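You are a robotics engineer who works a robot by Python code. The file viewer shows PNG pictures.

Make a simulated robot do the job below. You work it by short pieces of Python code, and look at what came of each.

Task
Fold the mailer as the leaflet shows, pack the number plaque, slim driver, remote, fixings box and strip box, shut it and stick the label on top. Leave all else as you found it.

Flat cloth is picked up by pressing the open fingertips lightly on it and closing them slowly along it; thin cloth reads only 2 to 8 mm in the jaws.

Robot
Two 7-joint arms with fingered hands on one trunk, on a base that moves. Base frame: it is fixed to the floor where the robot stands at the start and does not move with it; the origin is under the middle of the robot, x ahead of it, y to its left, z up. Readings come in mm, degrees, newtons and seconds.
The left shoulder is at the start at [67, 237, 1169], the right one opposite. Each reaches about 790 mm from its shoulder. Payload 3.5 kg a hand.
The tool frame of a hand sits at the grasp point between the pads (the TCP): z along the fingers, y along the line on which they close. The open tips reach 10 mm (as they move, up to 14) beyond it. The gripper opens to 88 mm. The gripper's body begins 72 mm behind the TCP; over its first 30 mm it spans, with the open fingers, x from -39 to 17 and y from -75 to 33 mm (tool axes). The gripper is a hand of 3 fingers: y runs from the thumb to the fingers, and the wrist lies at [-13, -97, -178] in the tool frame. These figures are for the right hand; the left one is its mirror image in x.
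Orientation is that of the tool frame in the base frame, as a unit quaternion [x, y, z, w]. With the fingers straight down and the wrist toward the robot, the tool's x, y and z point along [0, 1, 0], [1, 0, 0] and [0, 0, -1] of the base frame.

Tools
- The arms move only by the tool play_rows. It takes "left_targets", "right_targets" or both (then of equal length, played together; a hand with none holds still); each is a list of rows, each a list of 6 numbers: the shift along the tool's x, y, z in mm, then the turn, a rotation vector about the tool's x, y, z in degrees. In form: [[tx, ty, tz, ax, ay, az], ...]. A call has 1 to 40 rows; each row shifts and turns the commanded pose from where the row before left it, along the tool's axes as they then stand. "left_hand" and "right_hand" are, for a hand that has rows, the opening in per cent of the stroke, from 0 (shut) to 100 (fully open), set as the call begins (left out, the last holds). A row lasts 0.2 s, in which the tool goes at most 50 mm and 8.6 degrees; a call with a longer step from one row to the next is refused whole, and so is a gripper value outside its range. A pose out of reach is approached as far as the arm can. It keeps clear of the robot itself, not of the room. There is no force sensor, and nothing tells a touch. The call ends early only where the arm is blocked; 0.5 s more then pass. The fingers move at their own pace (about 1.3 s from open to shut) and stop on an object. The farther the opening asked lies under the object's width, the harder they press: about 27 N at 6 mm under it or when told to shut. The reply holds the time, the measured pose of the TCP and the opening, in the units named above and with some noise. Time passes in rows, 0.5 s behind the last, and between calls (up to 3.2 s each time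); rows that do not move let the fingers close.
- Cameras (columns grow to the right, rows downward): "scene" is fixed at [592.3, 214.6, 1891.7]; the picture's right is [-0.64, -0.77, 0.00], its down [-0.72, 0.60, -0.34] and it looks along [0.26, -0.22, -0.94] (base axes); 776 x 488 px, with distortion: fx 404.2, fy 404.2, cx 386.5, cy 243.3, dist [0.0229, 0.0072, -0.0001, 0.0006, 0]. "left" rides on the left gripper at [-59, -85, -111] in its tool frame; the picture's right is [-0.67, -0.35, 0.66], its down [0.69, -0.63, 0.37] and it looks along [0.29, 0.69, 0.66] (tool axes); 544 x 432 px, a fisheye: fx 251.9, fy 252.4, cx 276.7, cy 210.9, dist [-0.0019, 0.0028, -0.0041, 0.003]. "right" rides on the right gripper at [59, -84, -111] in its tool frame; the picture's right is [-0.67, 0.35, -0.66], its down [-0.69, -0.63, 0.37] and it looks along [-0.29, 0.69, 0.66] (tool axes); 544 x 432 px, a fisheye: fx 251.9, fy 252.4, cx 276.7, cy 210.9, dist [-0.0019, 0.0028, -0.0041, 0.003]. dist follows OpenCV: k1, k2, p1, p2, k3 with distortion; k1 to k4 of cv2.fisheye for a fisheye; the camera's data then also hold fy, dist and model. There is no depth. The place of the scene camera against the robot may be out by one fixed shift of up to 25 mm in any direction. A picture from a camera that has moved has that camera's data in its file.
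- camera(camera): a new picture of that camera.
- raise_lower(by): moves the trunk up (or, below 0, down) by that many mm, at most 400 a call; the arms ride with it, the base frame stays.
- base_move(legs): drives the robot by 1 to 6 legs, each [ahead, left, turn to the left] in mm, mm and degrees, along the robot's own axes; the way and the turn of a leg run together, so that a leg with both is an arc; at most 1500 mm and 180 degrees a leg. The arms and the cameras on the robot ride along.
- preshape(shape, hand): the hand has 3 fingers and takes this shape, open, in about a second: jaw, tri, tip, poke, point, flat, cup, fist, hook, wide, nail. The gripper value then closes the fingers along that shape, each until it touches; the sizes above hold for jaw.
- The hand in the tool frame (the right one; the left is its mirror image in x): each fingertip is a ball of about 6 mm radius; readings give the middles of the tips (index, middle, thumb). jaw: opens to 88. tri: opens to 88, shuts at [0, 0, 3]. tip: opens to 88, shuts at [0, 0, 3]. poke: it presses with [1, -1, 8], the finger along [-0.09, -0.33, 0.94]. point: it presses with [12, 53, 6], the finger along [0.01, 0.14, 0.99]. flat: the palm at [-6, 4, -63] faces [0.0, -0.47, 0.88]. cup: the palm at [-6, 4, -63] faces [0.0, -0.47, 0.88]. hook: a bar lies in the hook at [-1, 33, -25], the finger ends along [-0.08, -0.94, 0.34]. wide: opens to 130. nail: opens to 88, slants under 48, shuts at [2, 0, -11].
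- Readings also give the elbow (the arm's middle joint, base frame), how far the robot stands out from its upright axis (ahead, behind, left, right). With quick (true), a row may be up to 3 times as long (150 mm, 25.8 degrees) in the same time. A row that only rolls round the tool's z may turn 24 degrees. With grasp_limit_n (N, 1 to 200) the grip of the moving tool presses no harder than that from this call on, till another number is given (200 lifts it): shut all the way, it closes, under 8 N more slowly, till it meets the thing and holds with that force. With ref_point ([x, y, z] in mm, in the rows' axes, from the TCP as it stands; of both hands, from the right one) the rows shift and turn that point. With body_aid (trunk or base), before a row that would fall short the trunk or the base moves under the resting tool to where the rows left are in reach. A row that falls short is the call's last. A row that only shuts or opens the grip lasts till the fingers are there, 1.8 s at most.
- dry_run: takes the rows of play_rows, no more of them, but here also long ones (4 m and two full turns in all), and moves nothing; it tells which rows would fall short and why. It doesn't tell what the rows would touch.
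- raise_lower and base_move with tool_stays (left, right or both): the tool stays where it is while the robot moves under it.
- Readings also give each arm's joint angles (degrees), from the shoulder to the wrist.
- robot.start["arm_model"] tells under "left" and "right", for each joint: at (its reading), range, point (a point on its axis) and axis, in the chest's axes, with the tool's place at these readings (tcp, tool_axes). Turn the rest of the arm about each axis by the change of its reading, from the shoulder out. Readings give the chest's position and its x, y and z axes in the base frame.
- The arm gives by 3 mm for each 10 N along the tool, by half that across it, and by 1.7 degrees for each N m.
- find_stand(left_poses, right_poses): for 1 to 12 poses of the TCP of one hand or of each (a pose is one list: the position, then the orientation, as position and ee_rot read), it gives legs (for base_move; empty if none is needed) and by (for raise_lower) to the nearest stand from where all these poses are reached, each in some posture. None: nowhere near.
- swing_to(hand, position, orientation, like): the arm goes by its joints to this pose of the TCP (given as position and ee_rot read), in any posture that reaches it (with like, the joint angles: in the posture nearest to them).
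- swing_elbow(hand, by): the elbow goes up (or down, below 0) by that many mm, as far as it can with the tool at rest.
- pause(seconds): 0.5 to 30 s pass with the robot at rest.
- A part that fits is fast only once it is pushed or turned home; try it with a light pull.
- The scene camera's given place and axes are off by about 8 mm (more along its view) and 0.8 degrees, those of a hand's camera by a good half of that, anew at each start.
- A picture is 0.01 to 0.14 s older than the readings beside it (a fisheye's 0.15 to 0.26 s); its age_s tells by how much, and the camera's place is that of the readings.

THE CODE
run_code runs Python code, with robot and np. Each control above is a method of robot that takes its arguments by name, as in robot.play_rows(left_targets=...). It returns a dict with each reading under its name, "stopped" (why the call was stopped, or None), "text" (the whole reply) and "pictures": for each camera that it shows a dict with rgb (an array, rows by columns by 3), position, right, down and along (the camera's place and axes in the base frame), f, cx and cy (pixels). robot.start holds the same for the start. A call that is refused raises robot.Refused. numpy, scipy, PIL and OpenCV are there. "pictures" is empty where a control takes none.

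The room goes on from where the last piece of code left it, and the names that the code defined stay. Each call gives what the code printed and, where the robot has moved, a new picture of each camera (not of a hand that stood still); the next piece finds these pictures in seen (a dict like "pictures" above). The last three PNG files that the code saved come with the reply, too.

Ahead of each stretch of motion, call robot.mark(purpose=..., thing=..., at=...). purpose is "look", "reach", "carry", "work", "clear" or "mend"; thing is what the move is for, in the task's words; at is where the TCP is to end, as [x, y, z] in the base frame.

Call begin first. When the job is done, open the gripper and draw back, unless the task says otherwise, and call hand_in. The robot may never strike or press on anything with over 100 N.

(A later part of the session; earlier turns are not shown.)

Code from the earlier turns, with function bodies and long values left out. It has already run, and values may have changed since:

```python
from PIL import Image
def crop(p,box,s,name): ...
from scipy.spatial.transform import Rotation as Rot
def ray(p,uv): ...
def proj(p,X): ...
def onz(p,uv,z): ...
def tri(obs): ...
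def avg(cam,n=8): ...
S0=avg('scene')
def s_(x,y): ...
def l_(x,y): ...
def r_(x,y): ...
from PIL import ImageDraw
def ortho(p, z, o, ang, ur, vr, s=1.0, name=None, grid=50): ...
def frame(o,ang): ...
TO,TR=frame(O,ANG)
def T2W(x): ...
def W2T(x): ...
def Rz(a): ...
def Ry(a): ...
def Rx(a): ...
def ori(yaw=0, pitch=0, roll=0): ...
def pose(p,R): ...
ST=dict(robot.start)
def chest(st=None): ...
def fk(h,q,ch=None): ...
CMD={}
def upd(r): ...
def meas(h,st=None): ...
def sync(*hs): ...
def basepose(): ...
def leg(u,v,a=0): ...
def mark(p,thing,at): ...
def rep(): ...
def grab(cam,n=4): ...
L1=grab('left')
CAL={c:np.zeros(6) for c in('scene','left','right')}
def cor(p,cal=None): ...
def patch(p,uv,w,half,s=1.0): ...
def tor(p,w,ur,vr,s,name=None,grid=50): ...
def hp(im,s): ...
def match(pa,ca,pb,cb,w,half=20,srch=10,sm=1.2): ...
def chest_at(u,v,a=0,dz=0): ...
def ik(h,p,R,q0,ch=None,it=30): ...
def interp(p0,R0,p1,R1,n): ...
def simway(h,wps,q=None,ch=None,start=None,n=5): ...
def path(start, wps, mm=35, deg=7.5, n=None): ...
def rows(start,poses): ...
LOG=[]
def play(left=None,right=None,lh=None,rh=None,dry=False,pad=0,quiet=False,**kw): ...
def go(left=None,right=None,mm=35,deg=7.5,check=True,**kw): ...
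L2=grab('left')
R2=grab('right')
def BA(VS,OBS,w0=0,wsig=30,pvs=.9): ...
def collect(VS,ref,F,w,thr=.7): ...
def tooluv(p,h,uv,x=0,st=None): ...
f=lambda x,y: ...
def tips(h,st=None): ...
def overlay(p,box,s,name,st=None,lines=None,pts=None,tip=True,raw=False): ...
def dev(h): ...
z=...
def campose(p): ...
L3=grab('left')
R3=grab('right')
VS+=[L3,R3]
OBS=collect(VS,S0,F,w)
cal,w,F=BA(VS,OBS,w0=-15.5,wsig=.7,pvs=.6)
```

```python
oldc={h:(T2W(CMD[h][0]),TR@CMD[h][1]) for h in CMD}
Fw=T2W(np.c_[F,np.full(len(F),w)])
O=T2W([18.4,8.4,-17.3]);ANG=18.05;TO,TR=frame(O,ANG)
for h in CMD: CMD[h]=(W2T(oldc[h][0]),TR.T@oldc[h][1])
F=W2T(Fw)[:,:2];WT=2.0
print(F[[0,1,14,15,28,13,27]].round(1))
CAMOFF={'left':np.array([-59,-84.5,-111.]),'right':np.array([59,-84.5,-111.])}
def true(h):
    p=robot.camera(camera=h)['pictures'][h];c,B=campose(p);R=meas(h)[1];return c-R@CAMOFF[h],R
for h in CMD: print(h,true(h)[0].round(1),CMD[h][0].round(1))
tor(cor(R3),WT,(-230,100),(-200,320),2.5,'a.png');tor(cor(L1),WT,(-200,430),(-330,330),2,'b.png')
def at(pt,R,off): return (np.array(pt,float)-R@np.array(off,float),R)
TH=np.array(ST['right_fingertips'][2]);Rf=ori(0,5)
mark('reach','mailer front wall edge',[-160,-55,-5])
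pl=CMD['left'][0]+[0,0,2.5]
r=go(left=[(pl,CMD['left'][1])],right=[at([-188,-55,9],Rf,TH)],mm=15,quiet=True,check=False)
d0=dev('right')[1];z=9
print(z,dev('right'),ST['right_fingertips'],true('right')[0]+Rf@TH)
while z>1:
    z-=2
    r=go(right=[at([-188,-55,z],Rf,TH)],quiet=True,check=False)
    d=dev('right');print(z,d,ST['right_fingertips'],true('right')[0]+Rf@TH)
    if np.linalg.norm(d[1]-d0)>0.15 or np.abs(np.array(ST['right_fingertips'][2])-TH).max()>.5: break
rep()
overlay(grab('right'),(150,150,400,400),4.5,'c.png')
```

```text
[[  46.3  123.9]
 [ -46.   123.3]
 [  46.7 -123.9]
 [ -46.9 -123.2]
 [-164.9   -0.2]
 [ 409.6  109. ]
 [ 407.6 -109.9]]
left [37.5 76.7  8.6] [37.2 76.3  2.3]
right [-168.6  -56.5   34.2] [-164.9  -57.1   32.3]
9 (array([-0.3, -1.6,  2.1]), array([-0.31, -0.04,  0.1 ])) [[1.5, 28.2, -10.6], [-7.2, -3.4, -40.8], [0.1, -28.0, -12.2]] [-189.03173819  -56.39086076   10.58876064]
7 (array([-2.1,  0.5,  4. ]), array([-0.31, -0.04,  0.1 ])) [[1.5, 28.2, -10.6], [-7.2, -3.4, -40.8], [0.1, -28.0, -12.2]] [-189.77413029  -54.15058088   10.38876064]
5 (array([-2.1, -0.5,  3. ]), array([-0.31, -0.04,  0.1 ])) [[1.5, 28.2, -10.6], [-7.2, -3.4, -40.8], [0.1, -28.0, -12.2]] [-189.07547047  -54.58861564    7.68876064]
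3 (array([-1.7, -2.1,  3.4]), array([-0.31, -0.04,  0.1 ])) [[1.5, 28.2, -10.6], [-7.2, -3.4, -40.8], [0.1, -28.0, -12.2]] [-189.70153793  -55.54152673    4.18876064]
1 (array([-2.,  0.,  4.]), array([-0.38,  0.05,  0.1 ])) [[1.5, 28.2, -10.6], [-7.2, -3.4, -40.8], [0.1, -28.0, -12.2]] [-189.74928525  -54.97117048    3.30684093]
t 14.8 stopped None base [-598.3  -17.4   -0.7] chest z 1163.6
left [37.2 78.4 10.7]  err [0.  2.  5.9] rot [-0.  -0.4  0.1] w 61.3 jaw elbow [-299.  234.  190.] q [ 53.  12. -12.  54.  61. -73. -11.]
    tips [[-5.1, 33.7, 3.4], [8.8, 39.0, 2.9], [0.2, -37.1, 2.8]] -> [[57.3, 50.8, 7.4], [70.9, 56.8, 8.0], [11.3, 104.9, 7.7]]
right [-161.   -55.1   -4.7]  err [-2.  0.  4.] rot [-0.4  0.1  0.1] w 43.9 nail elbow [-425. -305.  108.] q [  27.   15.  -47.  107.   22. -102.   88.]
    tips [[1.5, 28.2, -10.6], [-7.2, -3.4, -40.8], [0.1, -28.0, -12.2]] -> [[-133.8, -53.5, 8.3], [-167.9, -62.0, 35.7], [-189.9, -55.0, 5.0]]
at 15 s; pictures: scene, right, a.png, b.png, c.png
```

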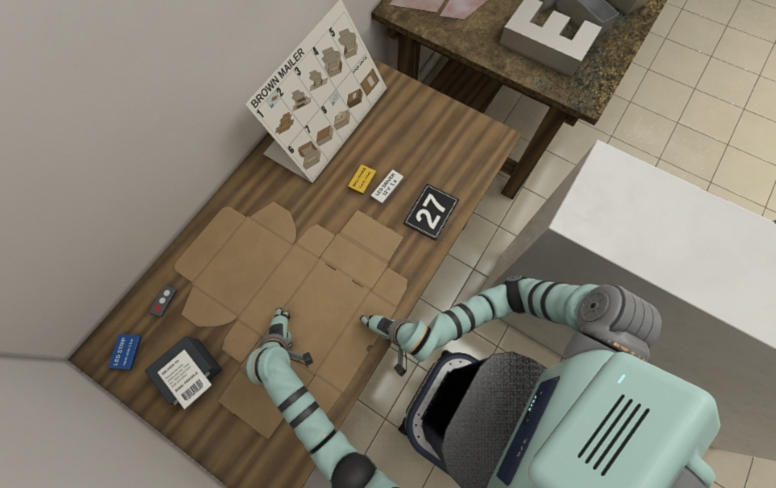

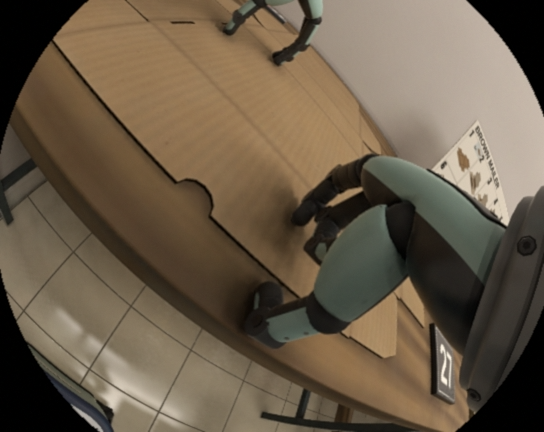

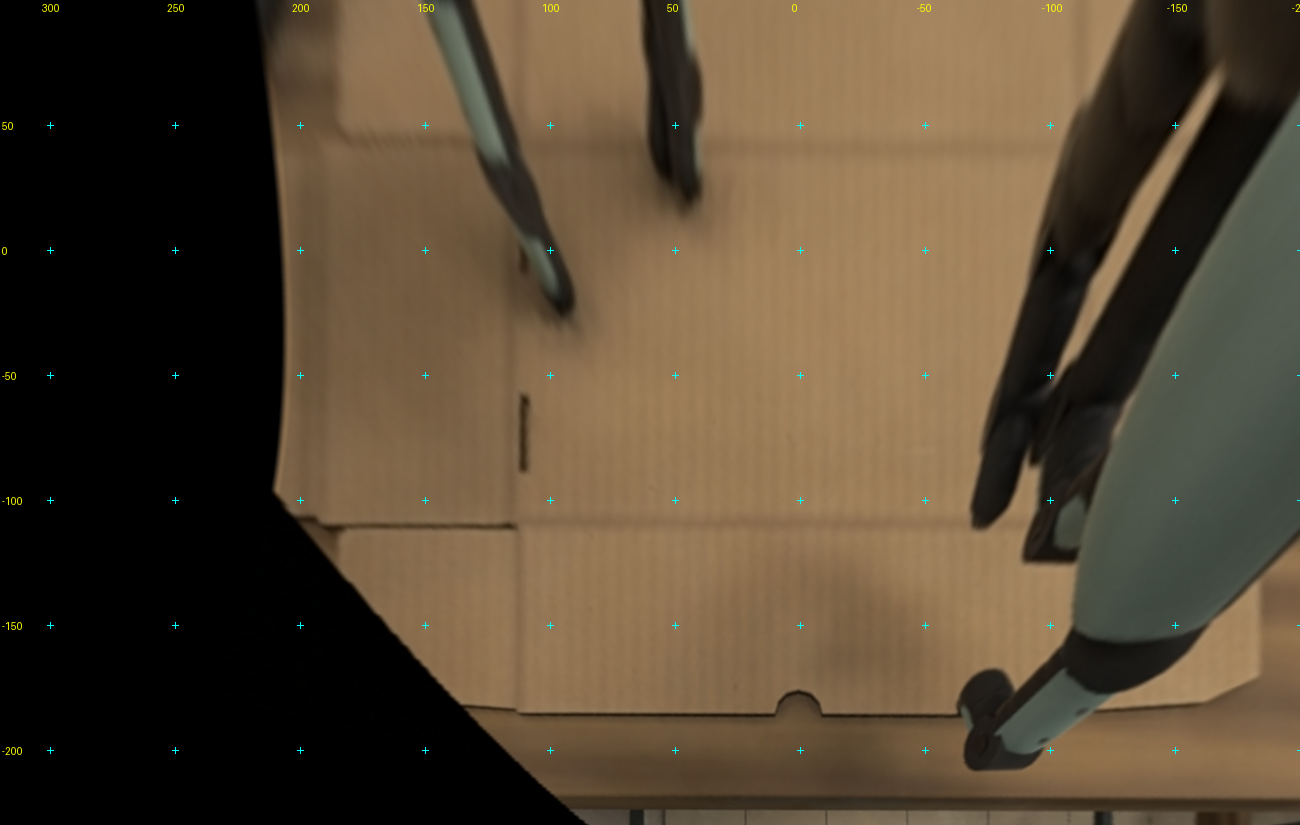

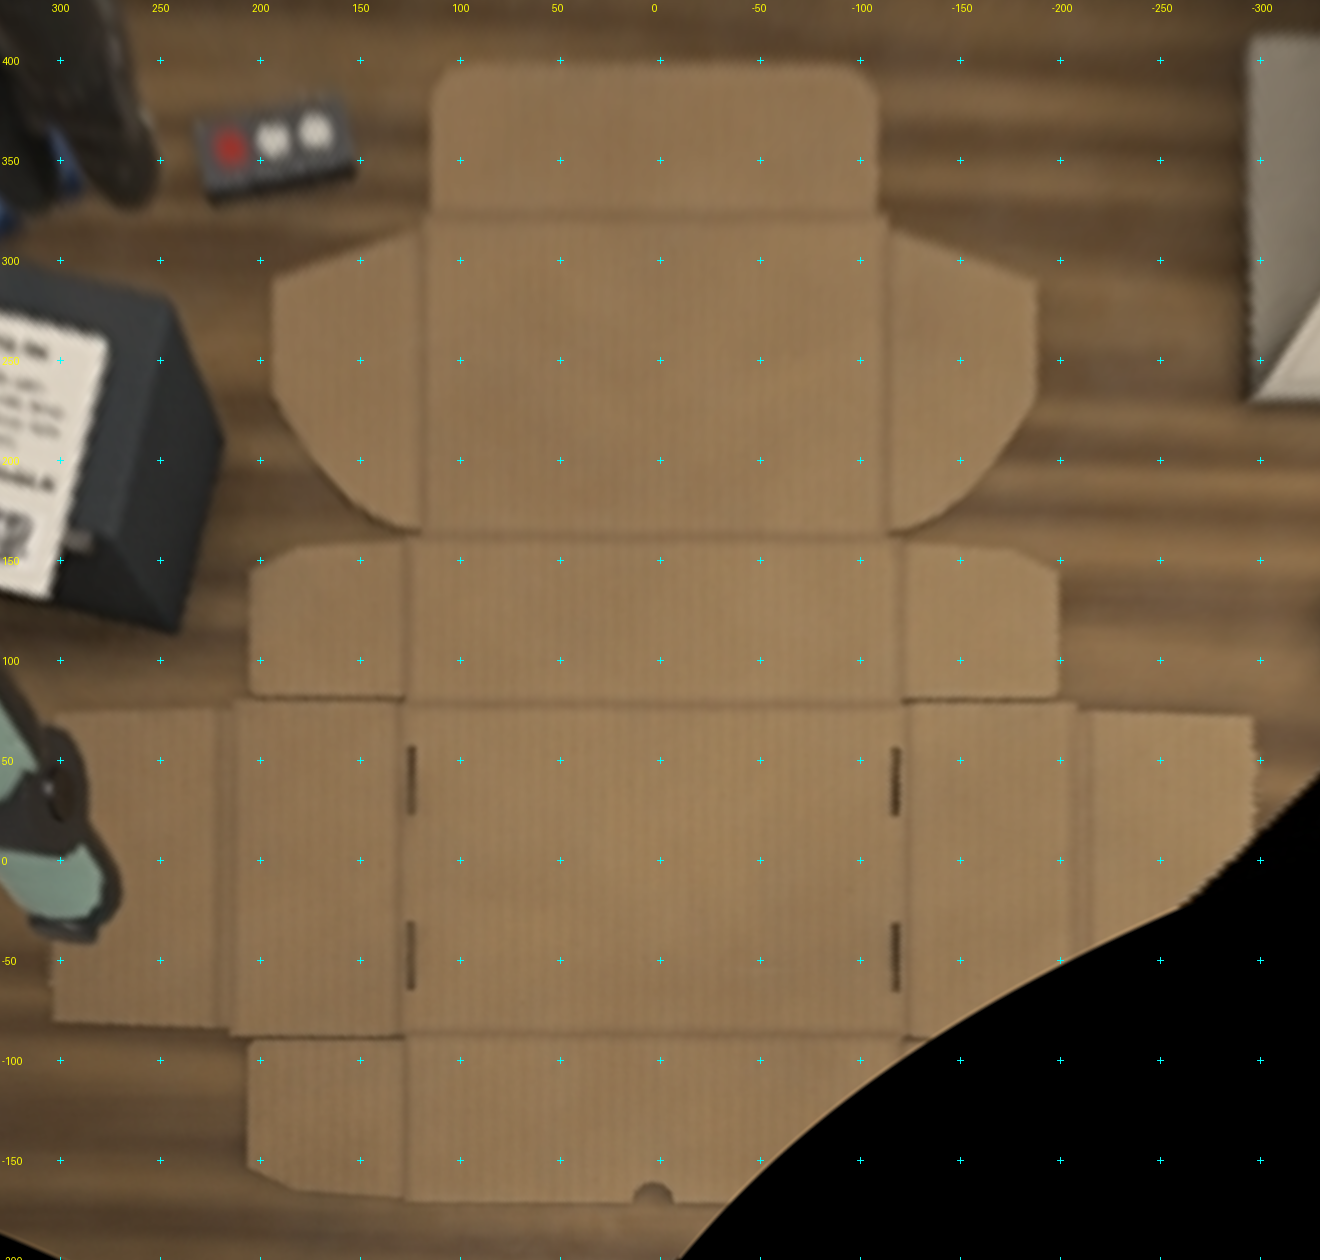

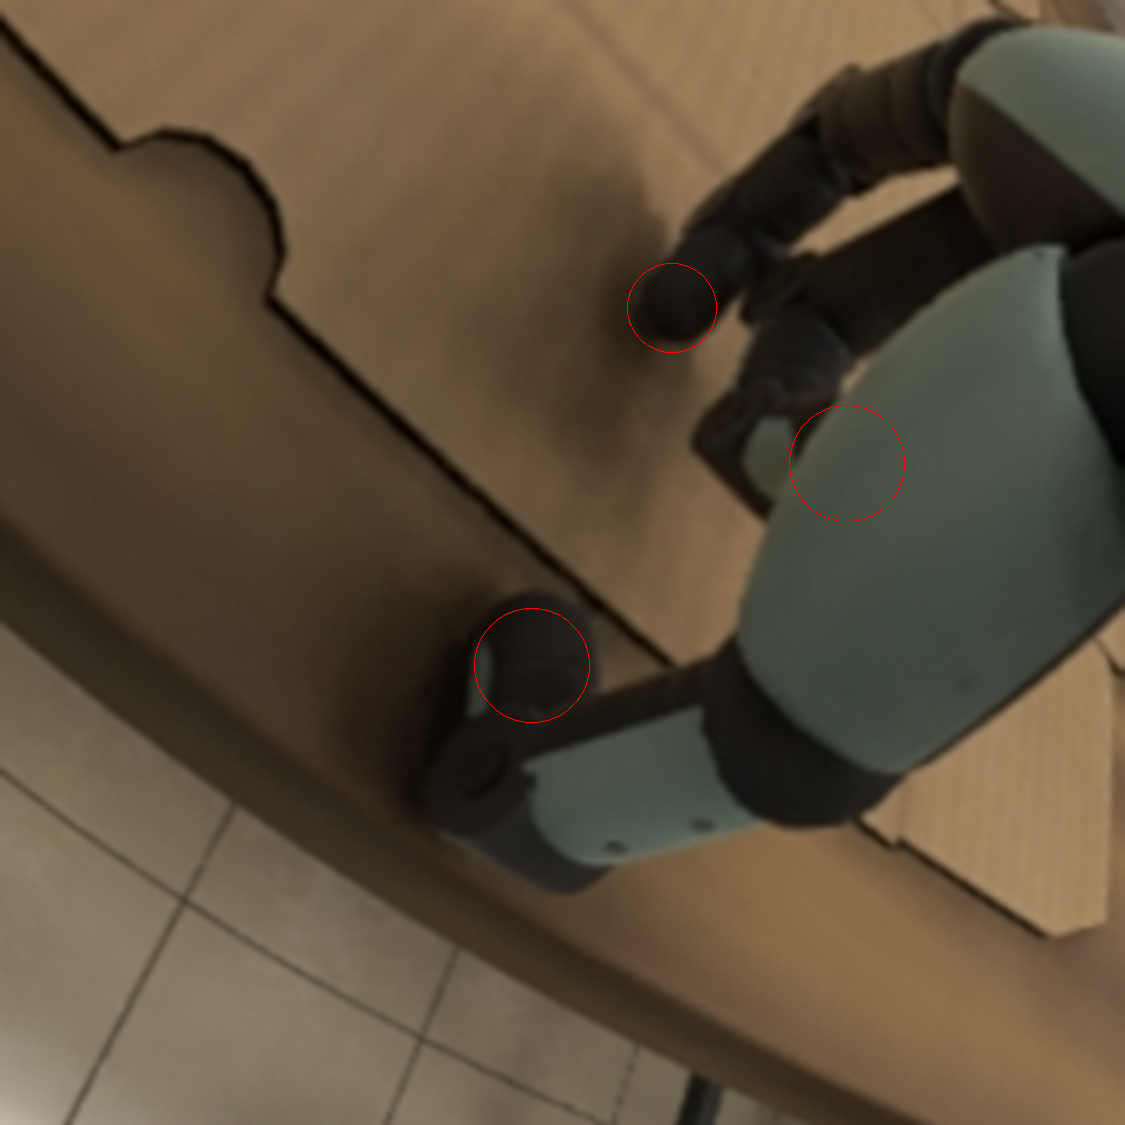

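```python
def tor(p,w,ur,vr,s,name=None,grid=50): return ortho(p,TO[2]+w,TO[:2],ANG,ur,vr,s,name,grid)
mark('work','mailer front wall',[-140,-55,-5])
r=go(right=[at([-186,-55,0.3],Rf,TH),at([-170,-55,0.3],Rf,TH)],mm=4,check=False)
Rr=grab('right');overlay(Rr,(150,150,400,400),4.5,'c.png');tor(cor(Rr),WT,(-230,100),(-200,320),2.5,'a.png')
```

```text
t 16.3 stopped None base [-598.4  -17.4   -0.7] chest z 1162.3
left [36.8 76.6 10.9]  err [-0.4  0.3  6.1] rot [ 0.2 -0.3 -0.1] w 57.7 jaw elbow [-299.  232.  191.] q [ 53.  12. -13.  53.  61. -73. -11.]
    tips [[-5.6, 36.7, 3.1], [9.2, 35.3, 3.0], [1.0, -35.9, 2.7]] -> [[58.6, 46.5, 7.8], [68.2, 57.8, 8.0], [12.4, 102.9, 8.2]]
right [-146.1  -54.9   -3.6]  err [-5.1  0.2  5.8] rot [-0.4  0.3  0.3] w 46.2 nail elbow [-413. -301.  110.] q [  30.   15.  -46.  104.   23. -100.   87.]
    tips [[1.5, 28.2, -10.6], [-7.2, -3.4, -40.8], [0.3, -29.4, -10.9]] -> [[-118.9, -53.2, 9.3], [-152.8, -61.8, 36.8], [-176.3, -54.7, 4.9]]
at 16 s; pictures: scene, right, left, c.png, a.png
```

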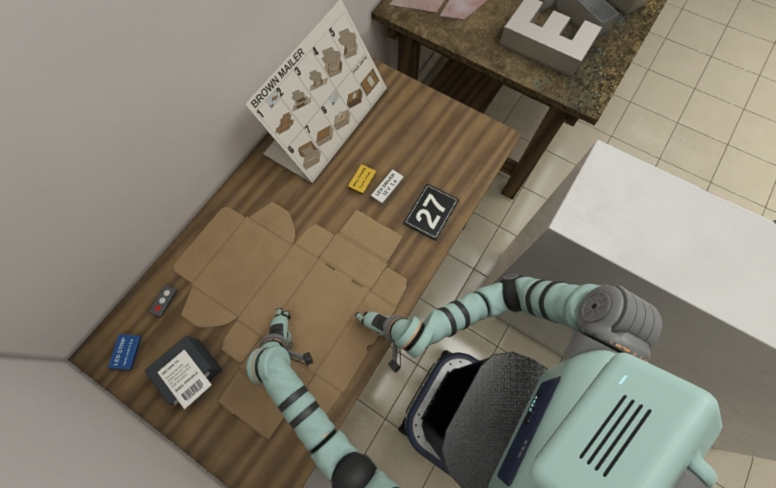

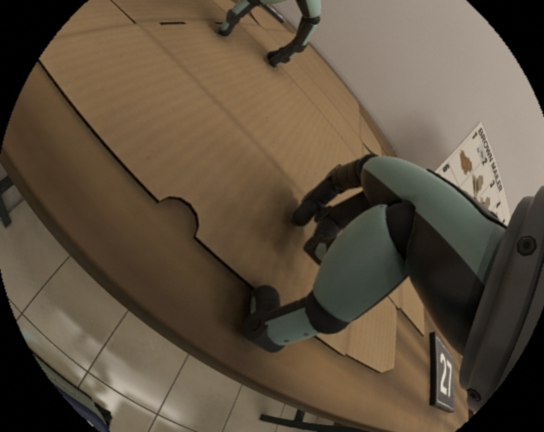

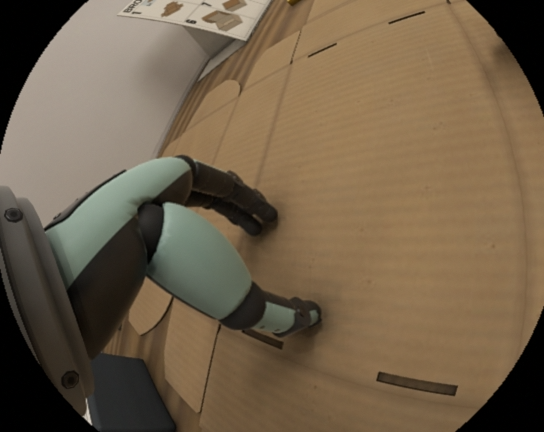

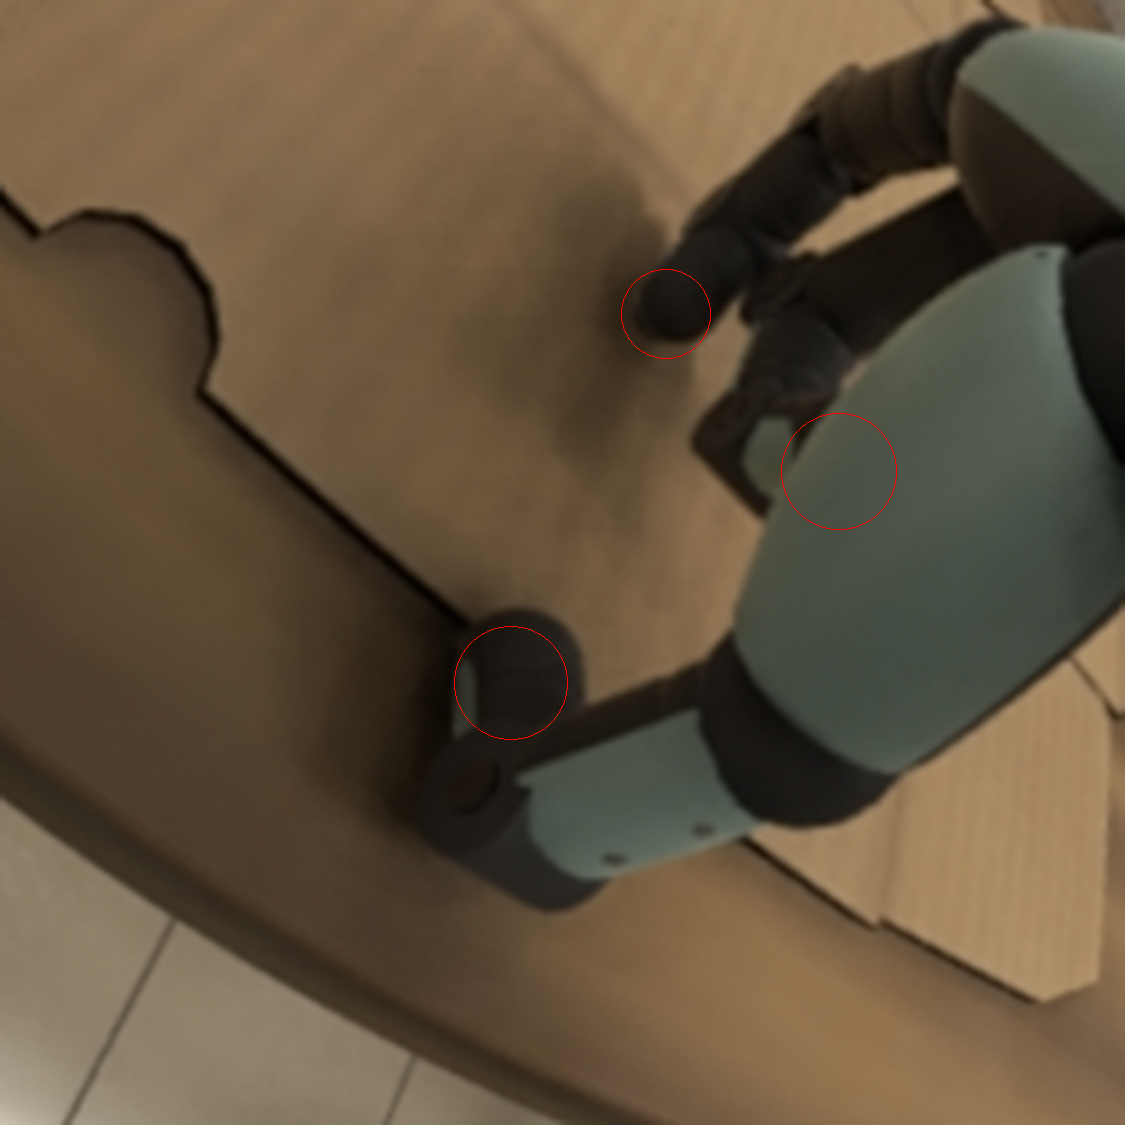

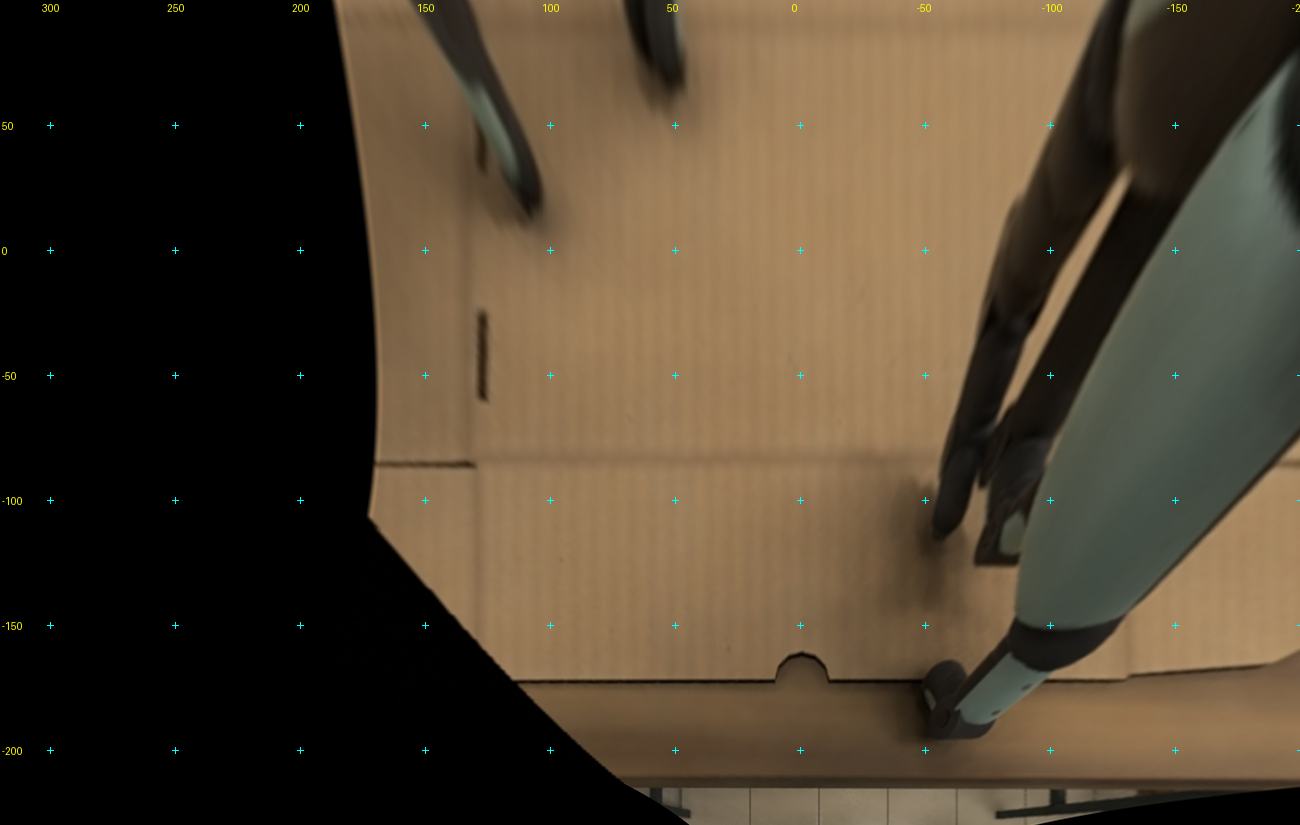

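```python
r=go(right=[at([-169.5,-55,6],Rf,TH),at([-168,-55,16],Rf,TH)],mm=4,check=False)
Rr=grab('right');overlay(Rr,(150,150,400,400),4.5,'c.png')
```

```text
t 17.4 stopped None base [-598.3  -17.5   -0.7] chest z 1163.0
left [38.3 76.9 10.9]  err [1.1 0.6 6.1] rot [ 0.1 -0.2  0.1] w 58.4 jaw elbow [-299.  230.  188.] q [ 53.  12. -13.  54.  61. -73. -11.]
    tips [[-5.6, 36.7, 3.1], [10.1, 37.1, 3.0], [1.2, -35.7, 2.3]] -> [[60.1, 46.9, 7.9], [71.6, 57.6, 8.0], [14.1, 103.2, 8.5]]
right [-139.9  -57.1    9.4]  err [-0.8 -2.   3.1] rot [-0.3 -0.   0.1] w 44.1 nail elbow [-408. -303.  110.] q [  30.   15.  -45.  106.   25. -103.   87.]
    tips [[1.5, 28.2, -10.6], [-7.2, -3.4, -40.8], [0.0, -28.3, -12.3]] -> [[-112.7, -55.5, 22.4], [-146.8, -64.1, 49.8], [-169.2, -57.1, 19.2]]
at 17 s; pictures: scene, right, c.png
```

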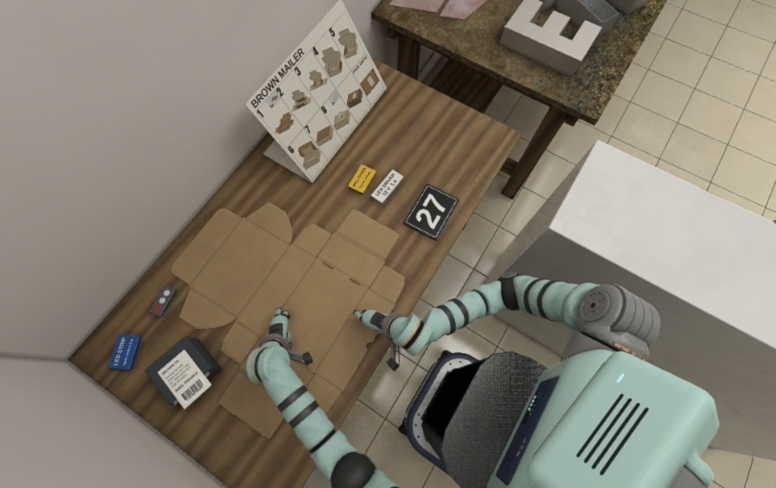

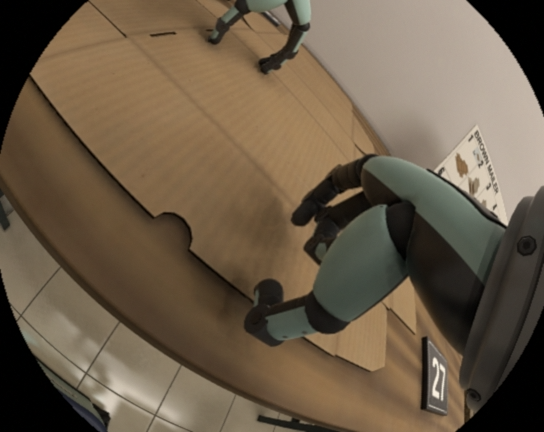

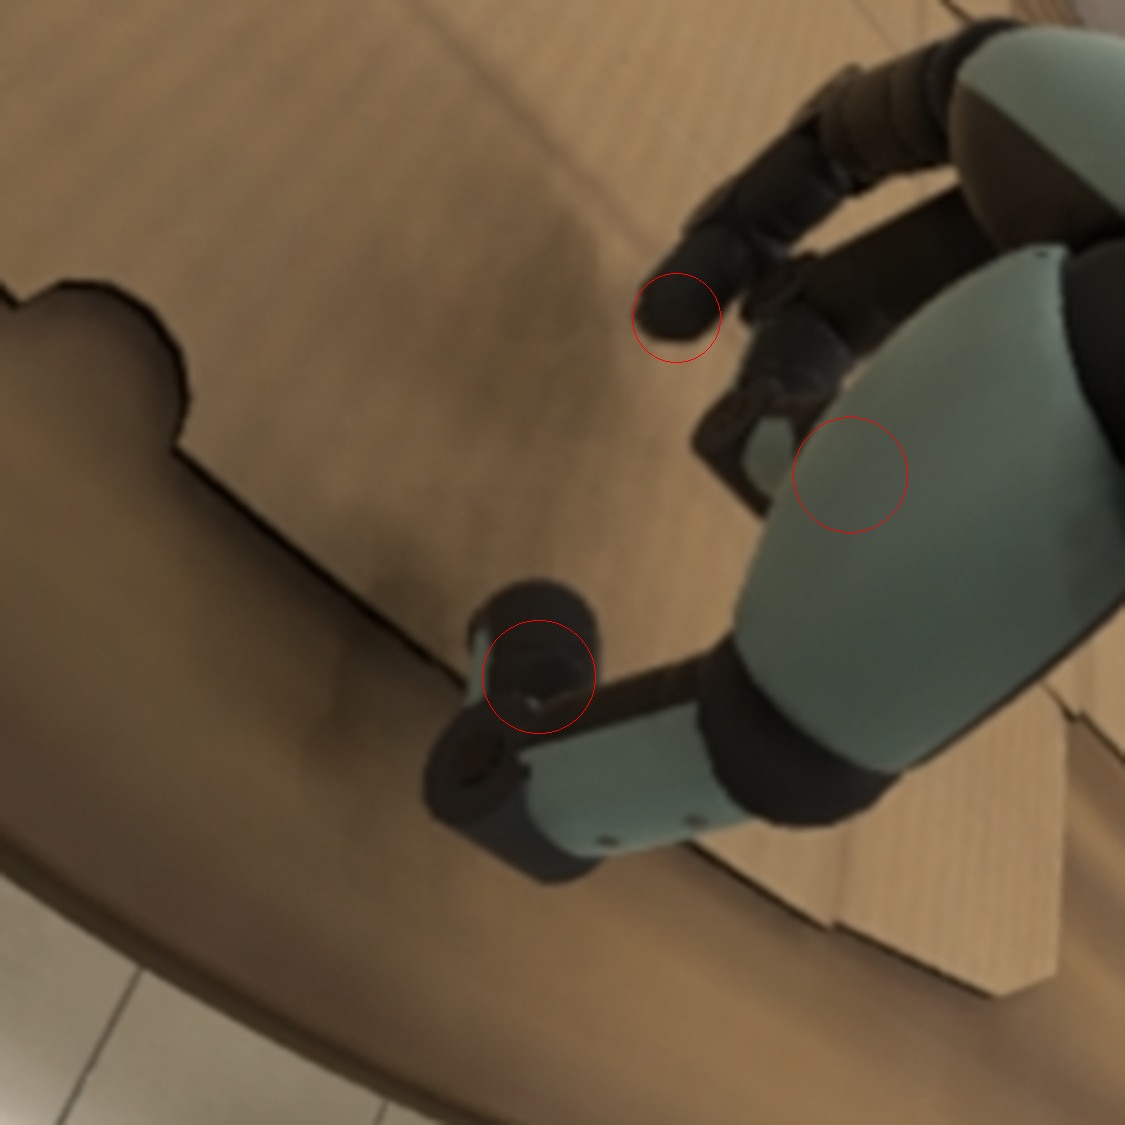

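```python
Lr=grab('left');Sr=grab('scene')
overlay(Lr,(340,0,544,260),4.5,'a.png');tor(cor(Rr),WT,(-230,100),(-250,250),2.5,'b.png');tor(cor(Sr),WT,(-230,450),(-350,350),1.8,'c.png')
```

```text
at 17 s; pictures: a.png, b.png, c.png
```

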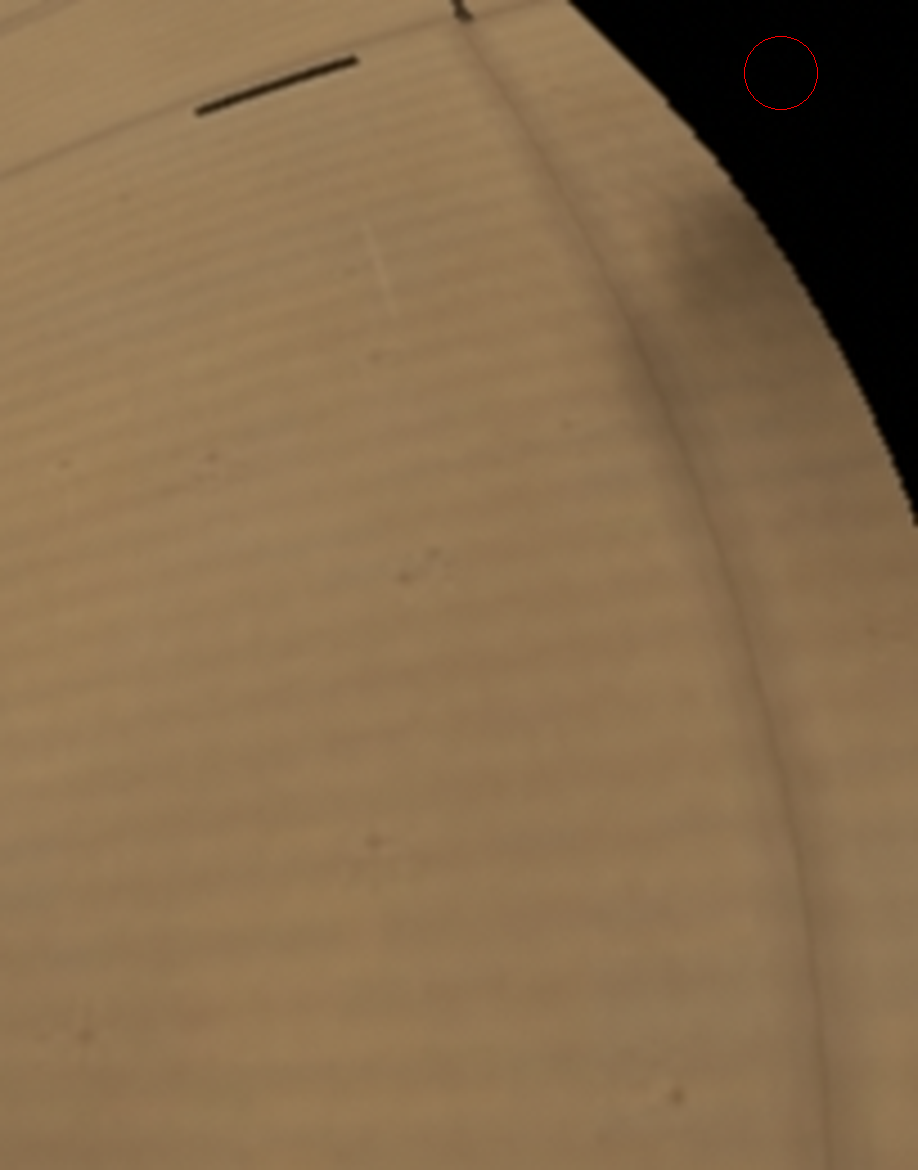

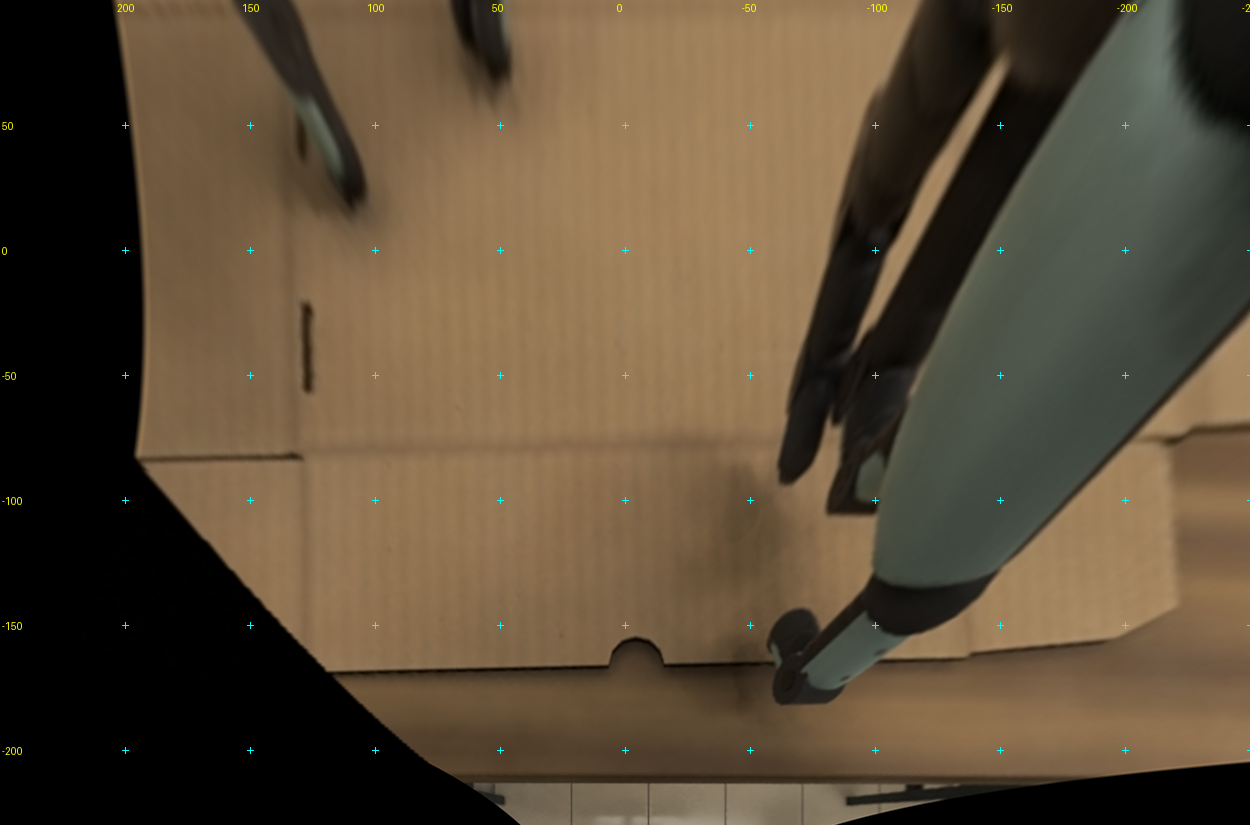

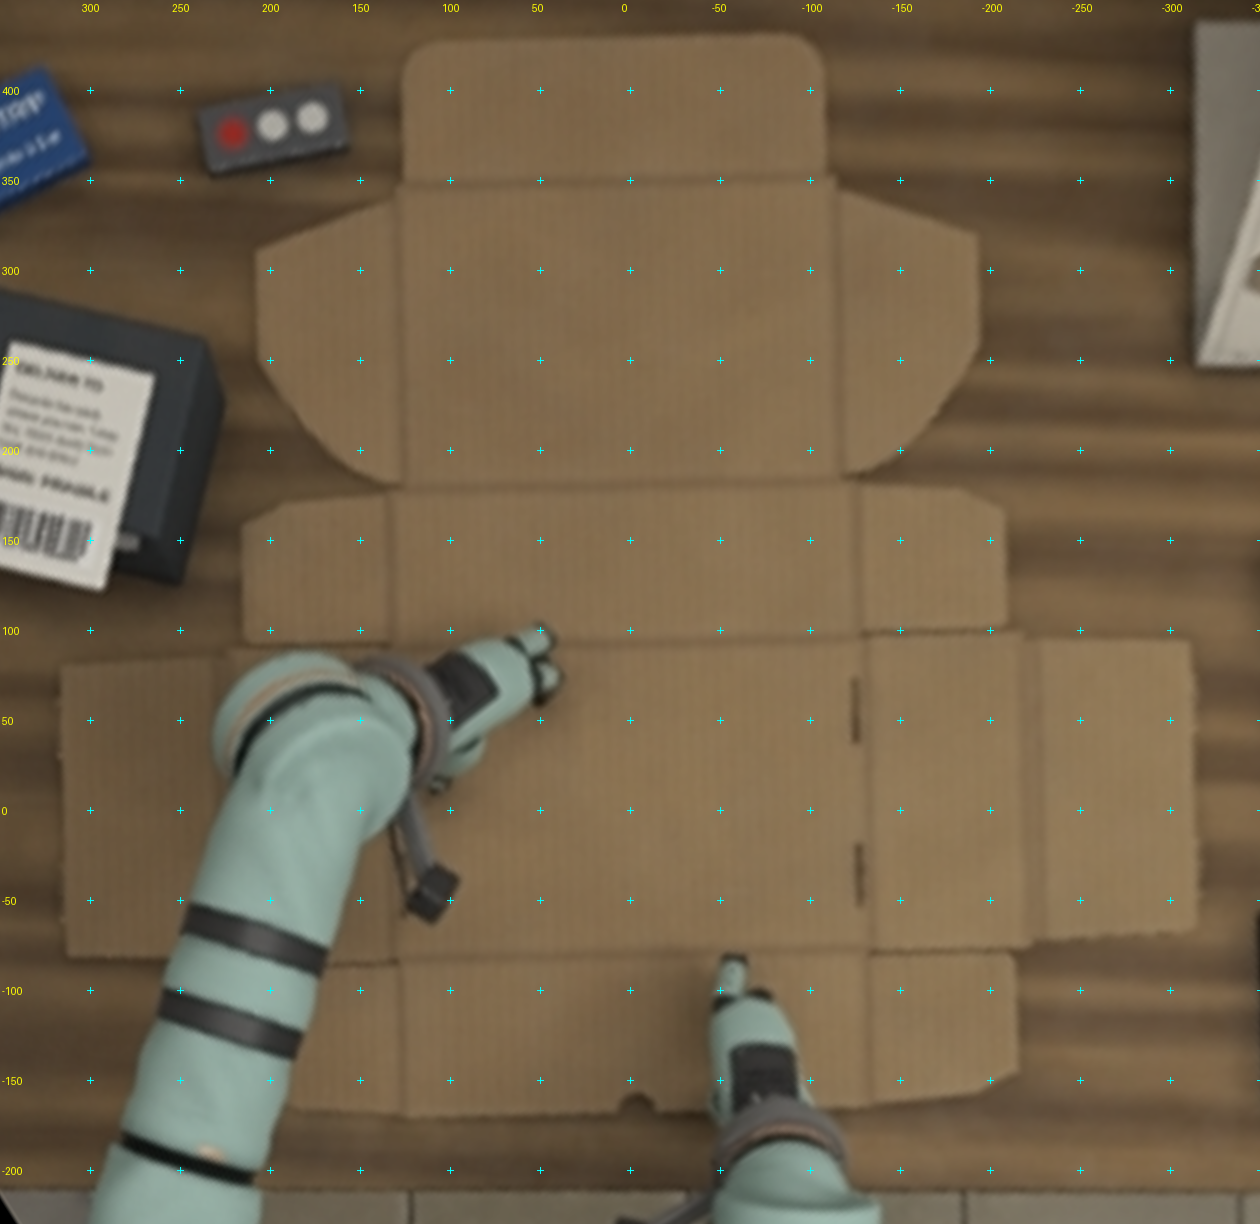

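```python
TH=np.array([0.1,-28,-12.2])
pl,Rl=CMD['left']
Rg=ori(15,30)
lw=[(pl+[-4,0,1],Rl),(pl+[-78,-1,1],Rz(-1.7)@Rl)]
rw=[at([-200,-62,35],ori(3,10),TH),at([-262,-80,22],ori(12,26),TH),at([-268,-82,5],Rg,TH)]
simway('right',[x[:2] for x in rw]+[at([-230,-75,-10],Rg,TH)])
play(right=path(CMD['right'],rw+[at([-266,-80,-12],Rg,TH),at([-230,-75,-12],Rg,TH)]),dry=True)
mark('work','mailer (draw it to the table edge)',lw[-1][0])
r=go(left=lw,right=rw,mm=14)
Sr=grab('scene');tor(cor(Sr),WT,(-330,400),(-380,380),1.7,'c.png')
```

```text
right [-170.  -61.   28.] q [  27.   19.  -48.  116.   21. -103.   87.] e 0.001 elbow [-428. -322.  108.] wrist [-296.  -80.  186.]
right [-232.  -74.   23.] q [ 19.  33. -64. 127.  -8. -85.  93.] e 0.000 elbow [-473. -395.  119.] wrist [-391. -120.  141.]
right [-239.  -74.    8.] q [ 19.  36. -68. 124. -18. -78.  97.] e 0.001 elbow [-477. -409.  126.] wrist [-402. -131.  114.]
right [-201.  -67.   -7.] q [ 23.  34. -67. 116. -16. -73.  98.] e 0.000 elbow [-452. -397.  127.] wrist [-364. -124.   99.]
dry 6 rows ok
dry 9 rows ok
t 19.7 stopped None base [-598.3  -17.4   -0.7] chest z 1162.1
left [-40.3  76.6   9.9]  err [0.4 1.3 4.1] rot [ 0.2 -0.2 -0.4] w 58.3 jaw elbow [-363.  263.  138.] q [ 38.  14. -15.  81.  61. -84.   1.]
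    tips [[-5.6, 36.7, 3.1], [10.1, 37.1, 3.0], [1.2, -35.4, 1.9]] -> [[-19.7, 45.8, 6.8], [-7.8, 56.1, 7.0], [-63.4, 103.5, 8.0]]
right [-240.3  -74.7   11.7]  err [-1.6 -0.5  3.3] rot [-0.4 -0.1  0.1] w 44.1 nail elbow [-478. -410.  129.] q [ 18.  36. -68. 125. -18. -79.  97.]
    tips [[1.5, 28.2, -10.6], [-7.2, -3.4, -40.8], [0.0, -28.3, -12.3]] -> [[-222.2, -68.1, 35.0], [-261.0, -87.5, 45.4], [-269.9, -82.7, 8.2]]
at 20 s; pictures: scene, right, left, c.png
```

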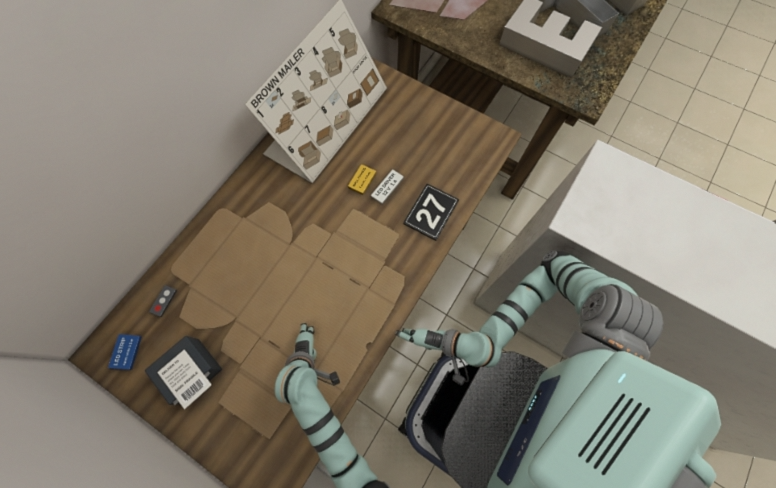

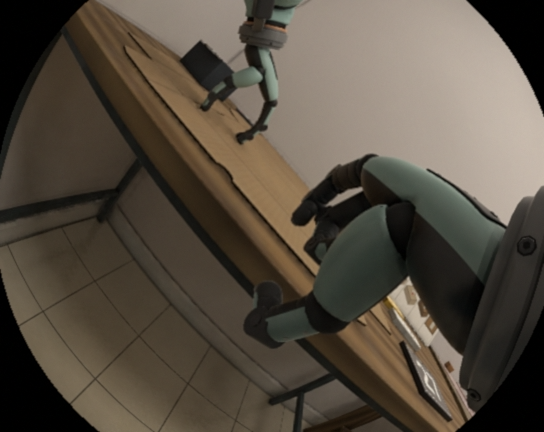

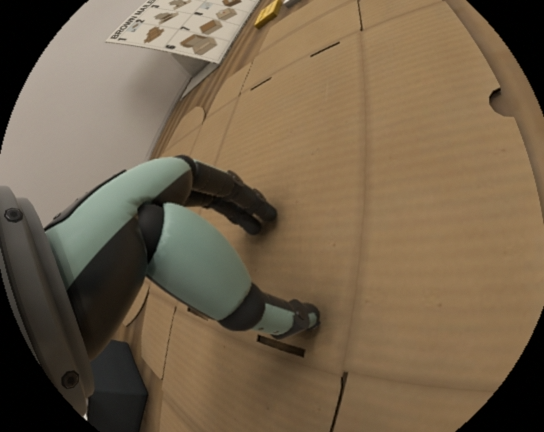

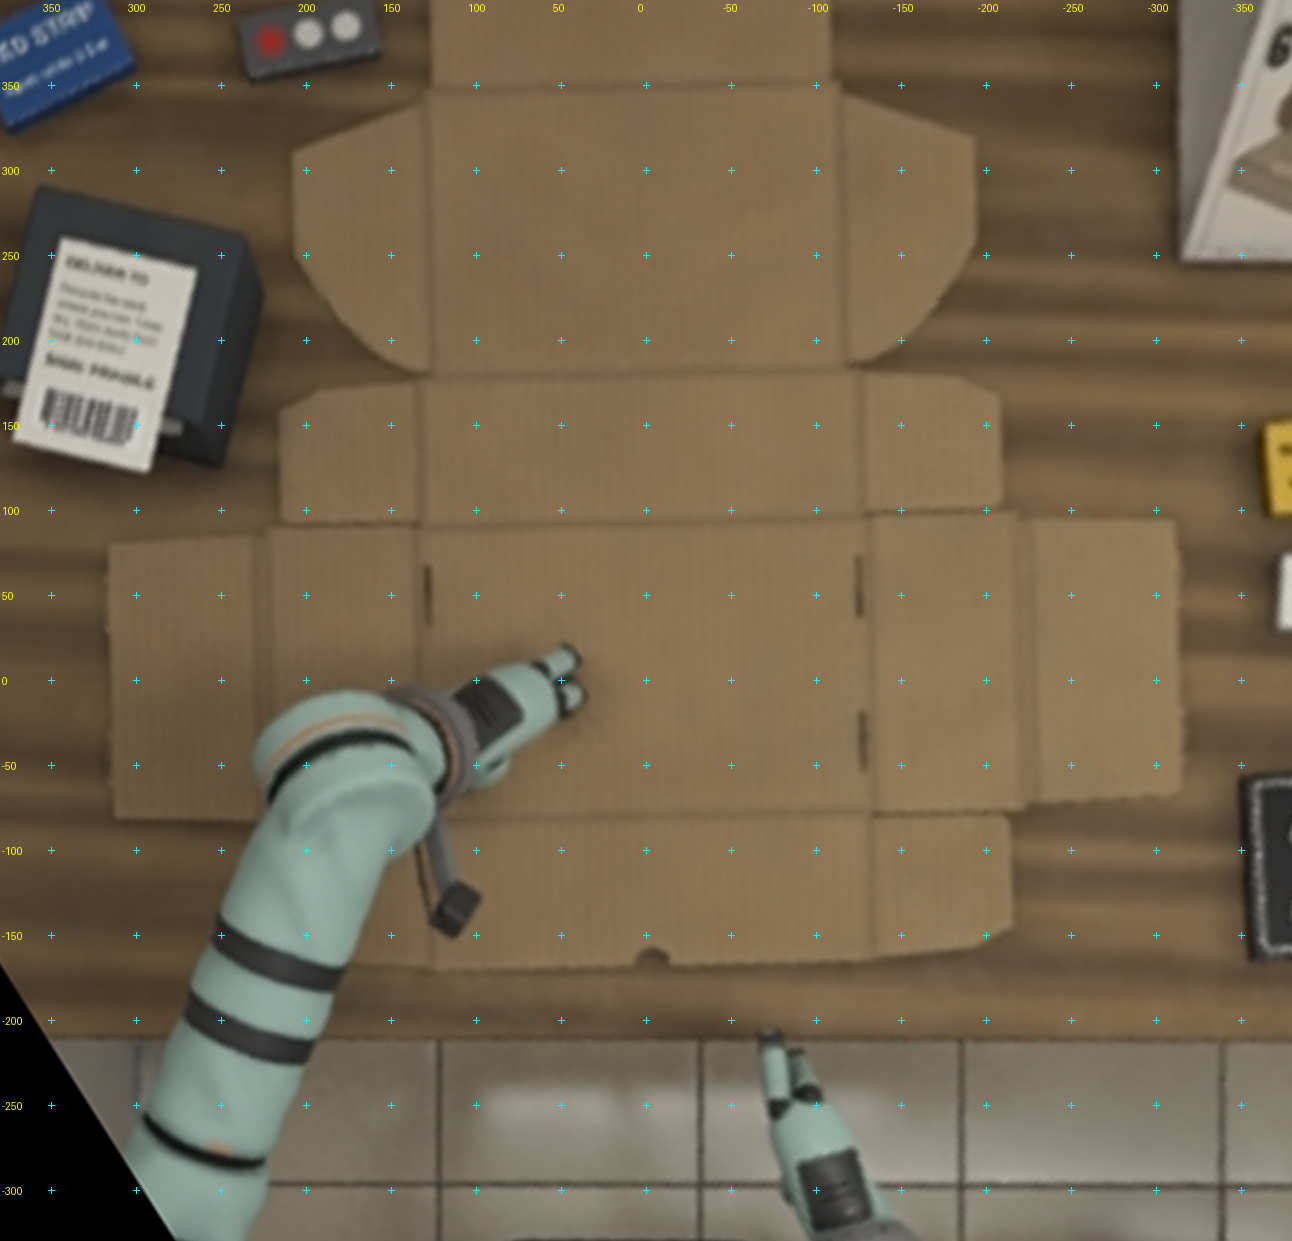

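```python
Rr=grab('right',8);Lr=grab('left',8)
def gam(p,g=.55):
    q=dict(p);q['rgb']=(255*(p['rgb']/255.)**g).astype(np.uint8);return q
overlay(gam(Rr),(185,50,295,155),10,'a.png',tip=False);overlay(gam(Lr),(200,160,340,350),7,'b.png',tip=False);overlay(gam(Rr),(230,160,370,360),7,'c.png',tip=False)
```

```text
at 20 s; pictures: a.png, b.png, c.png
```

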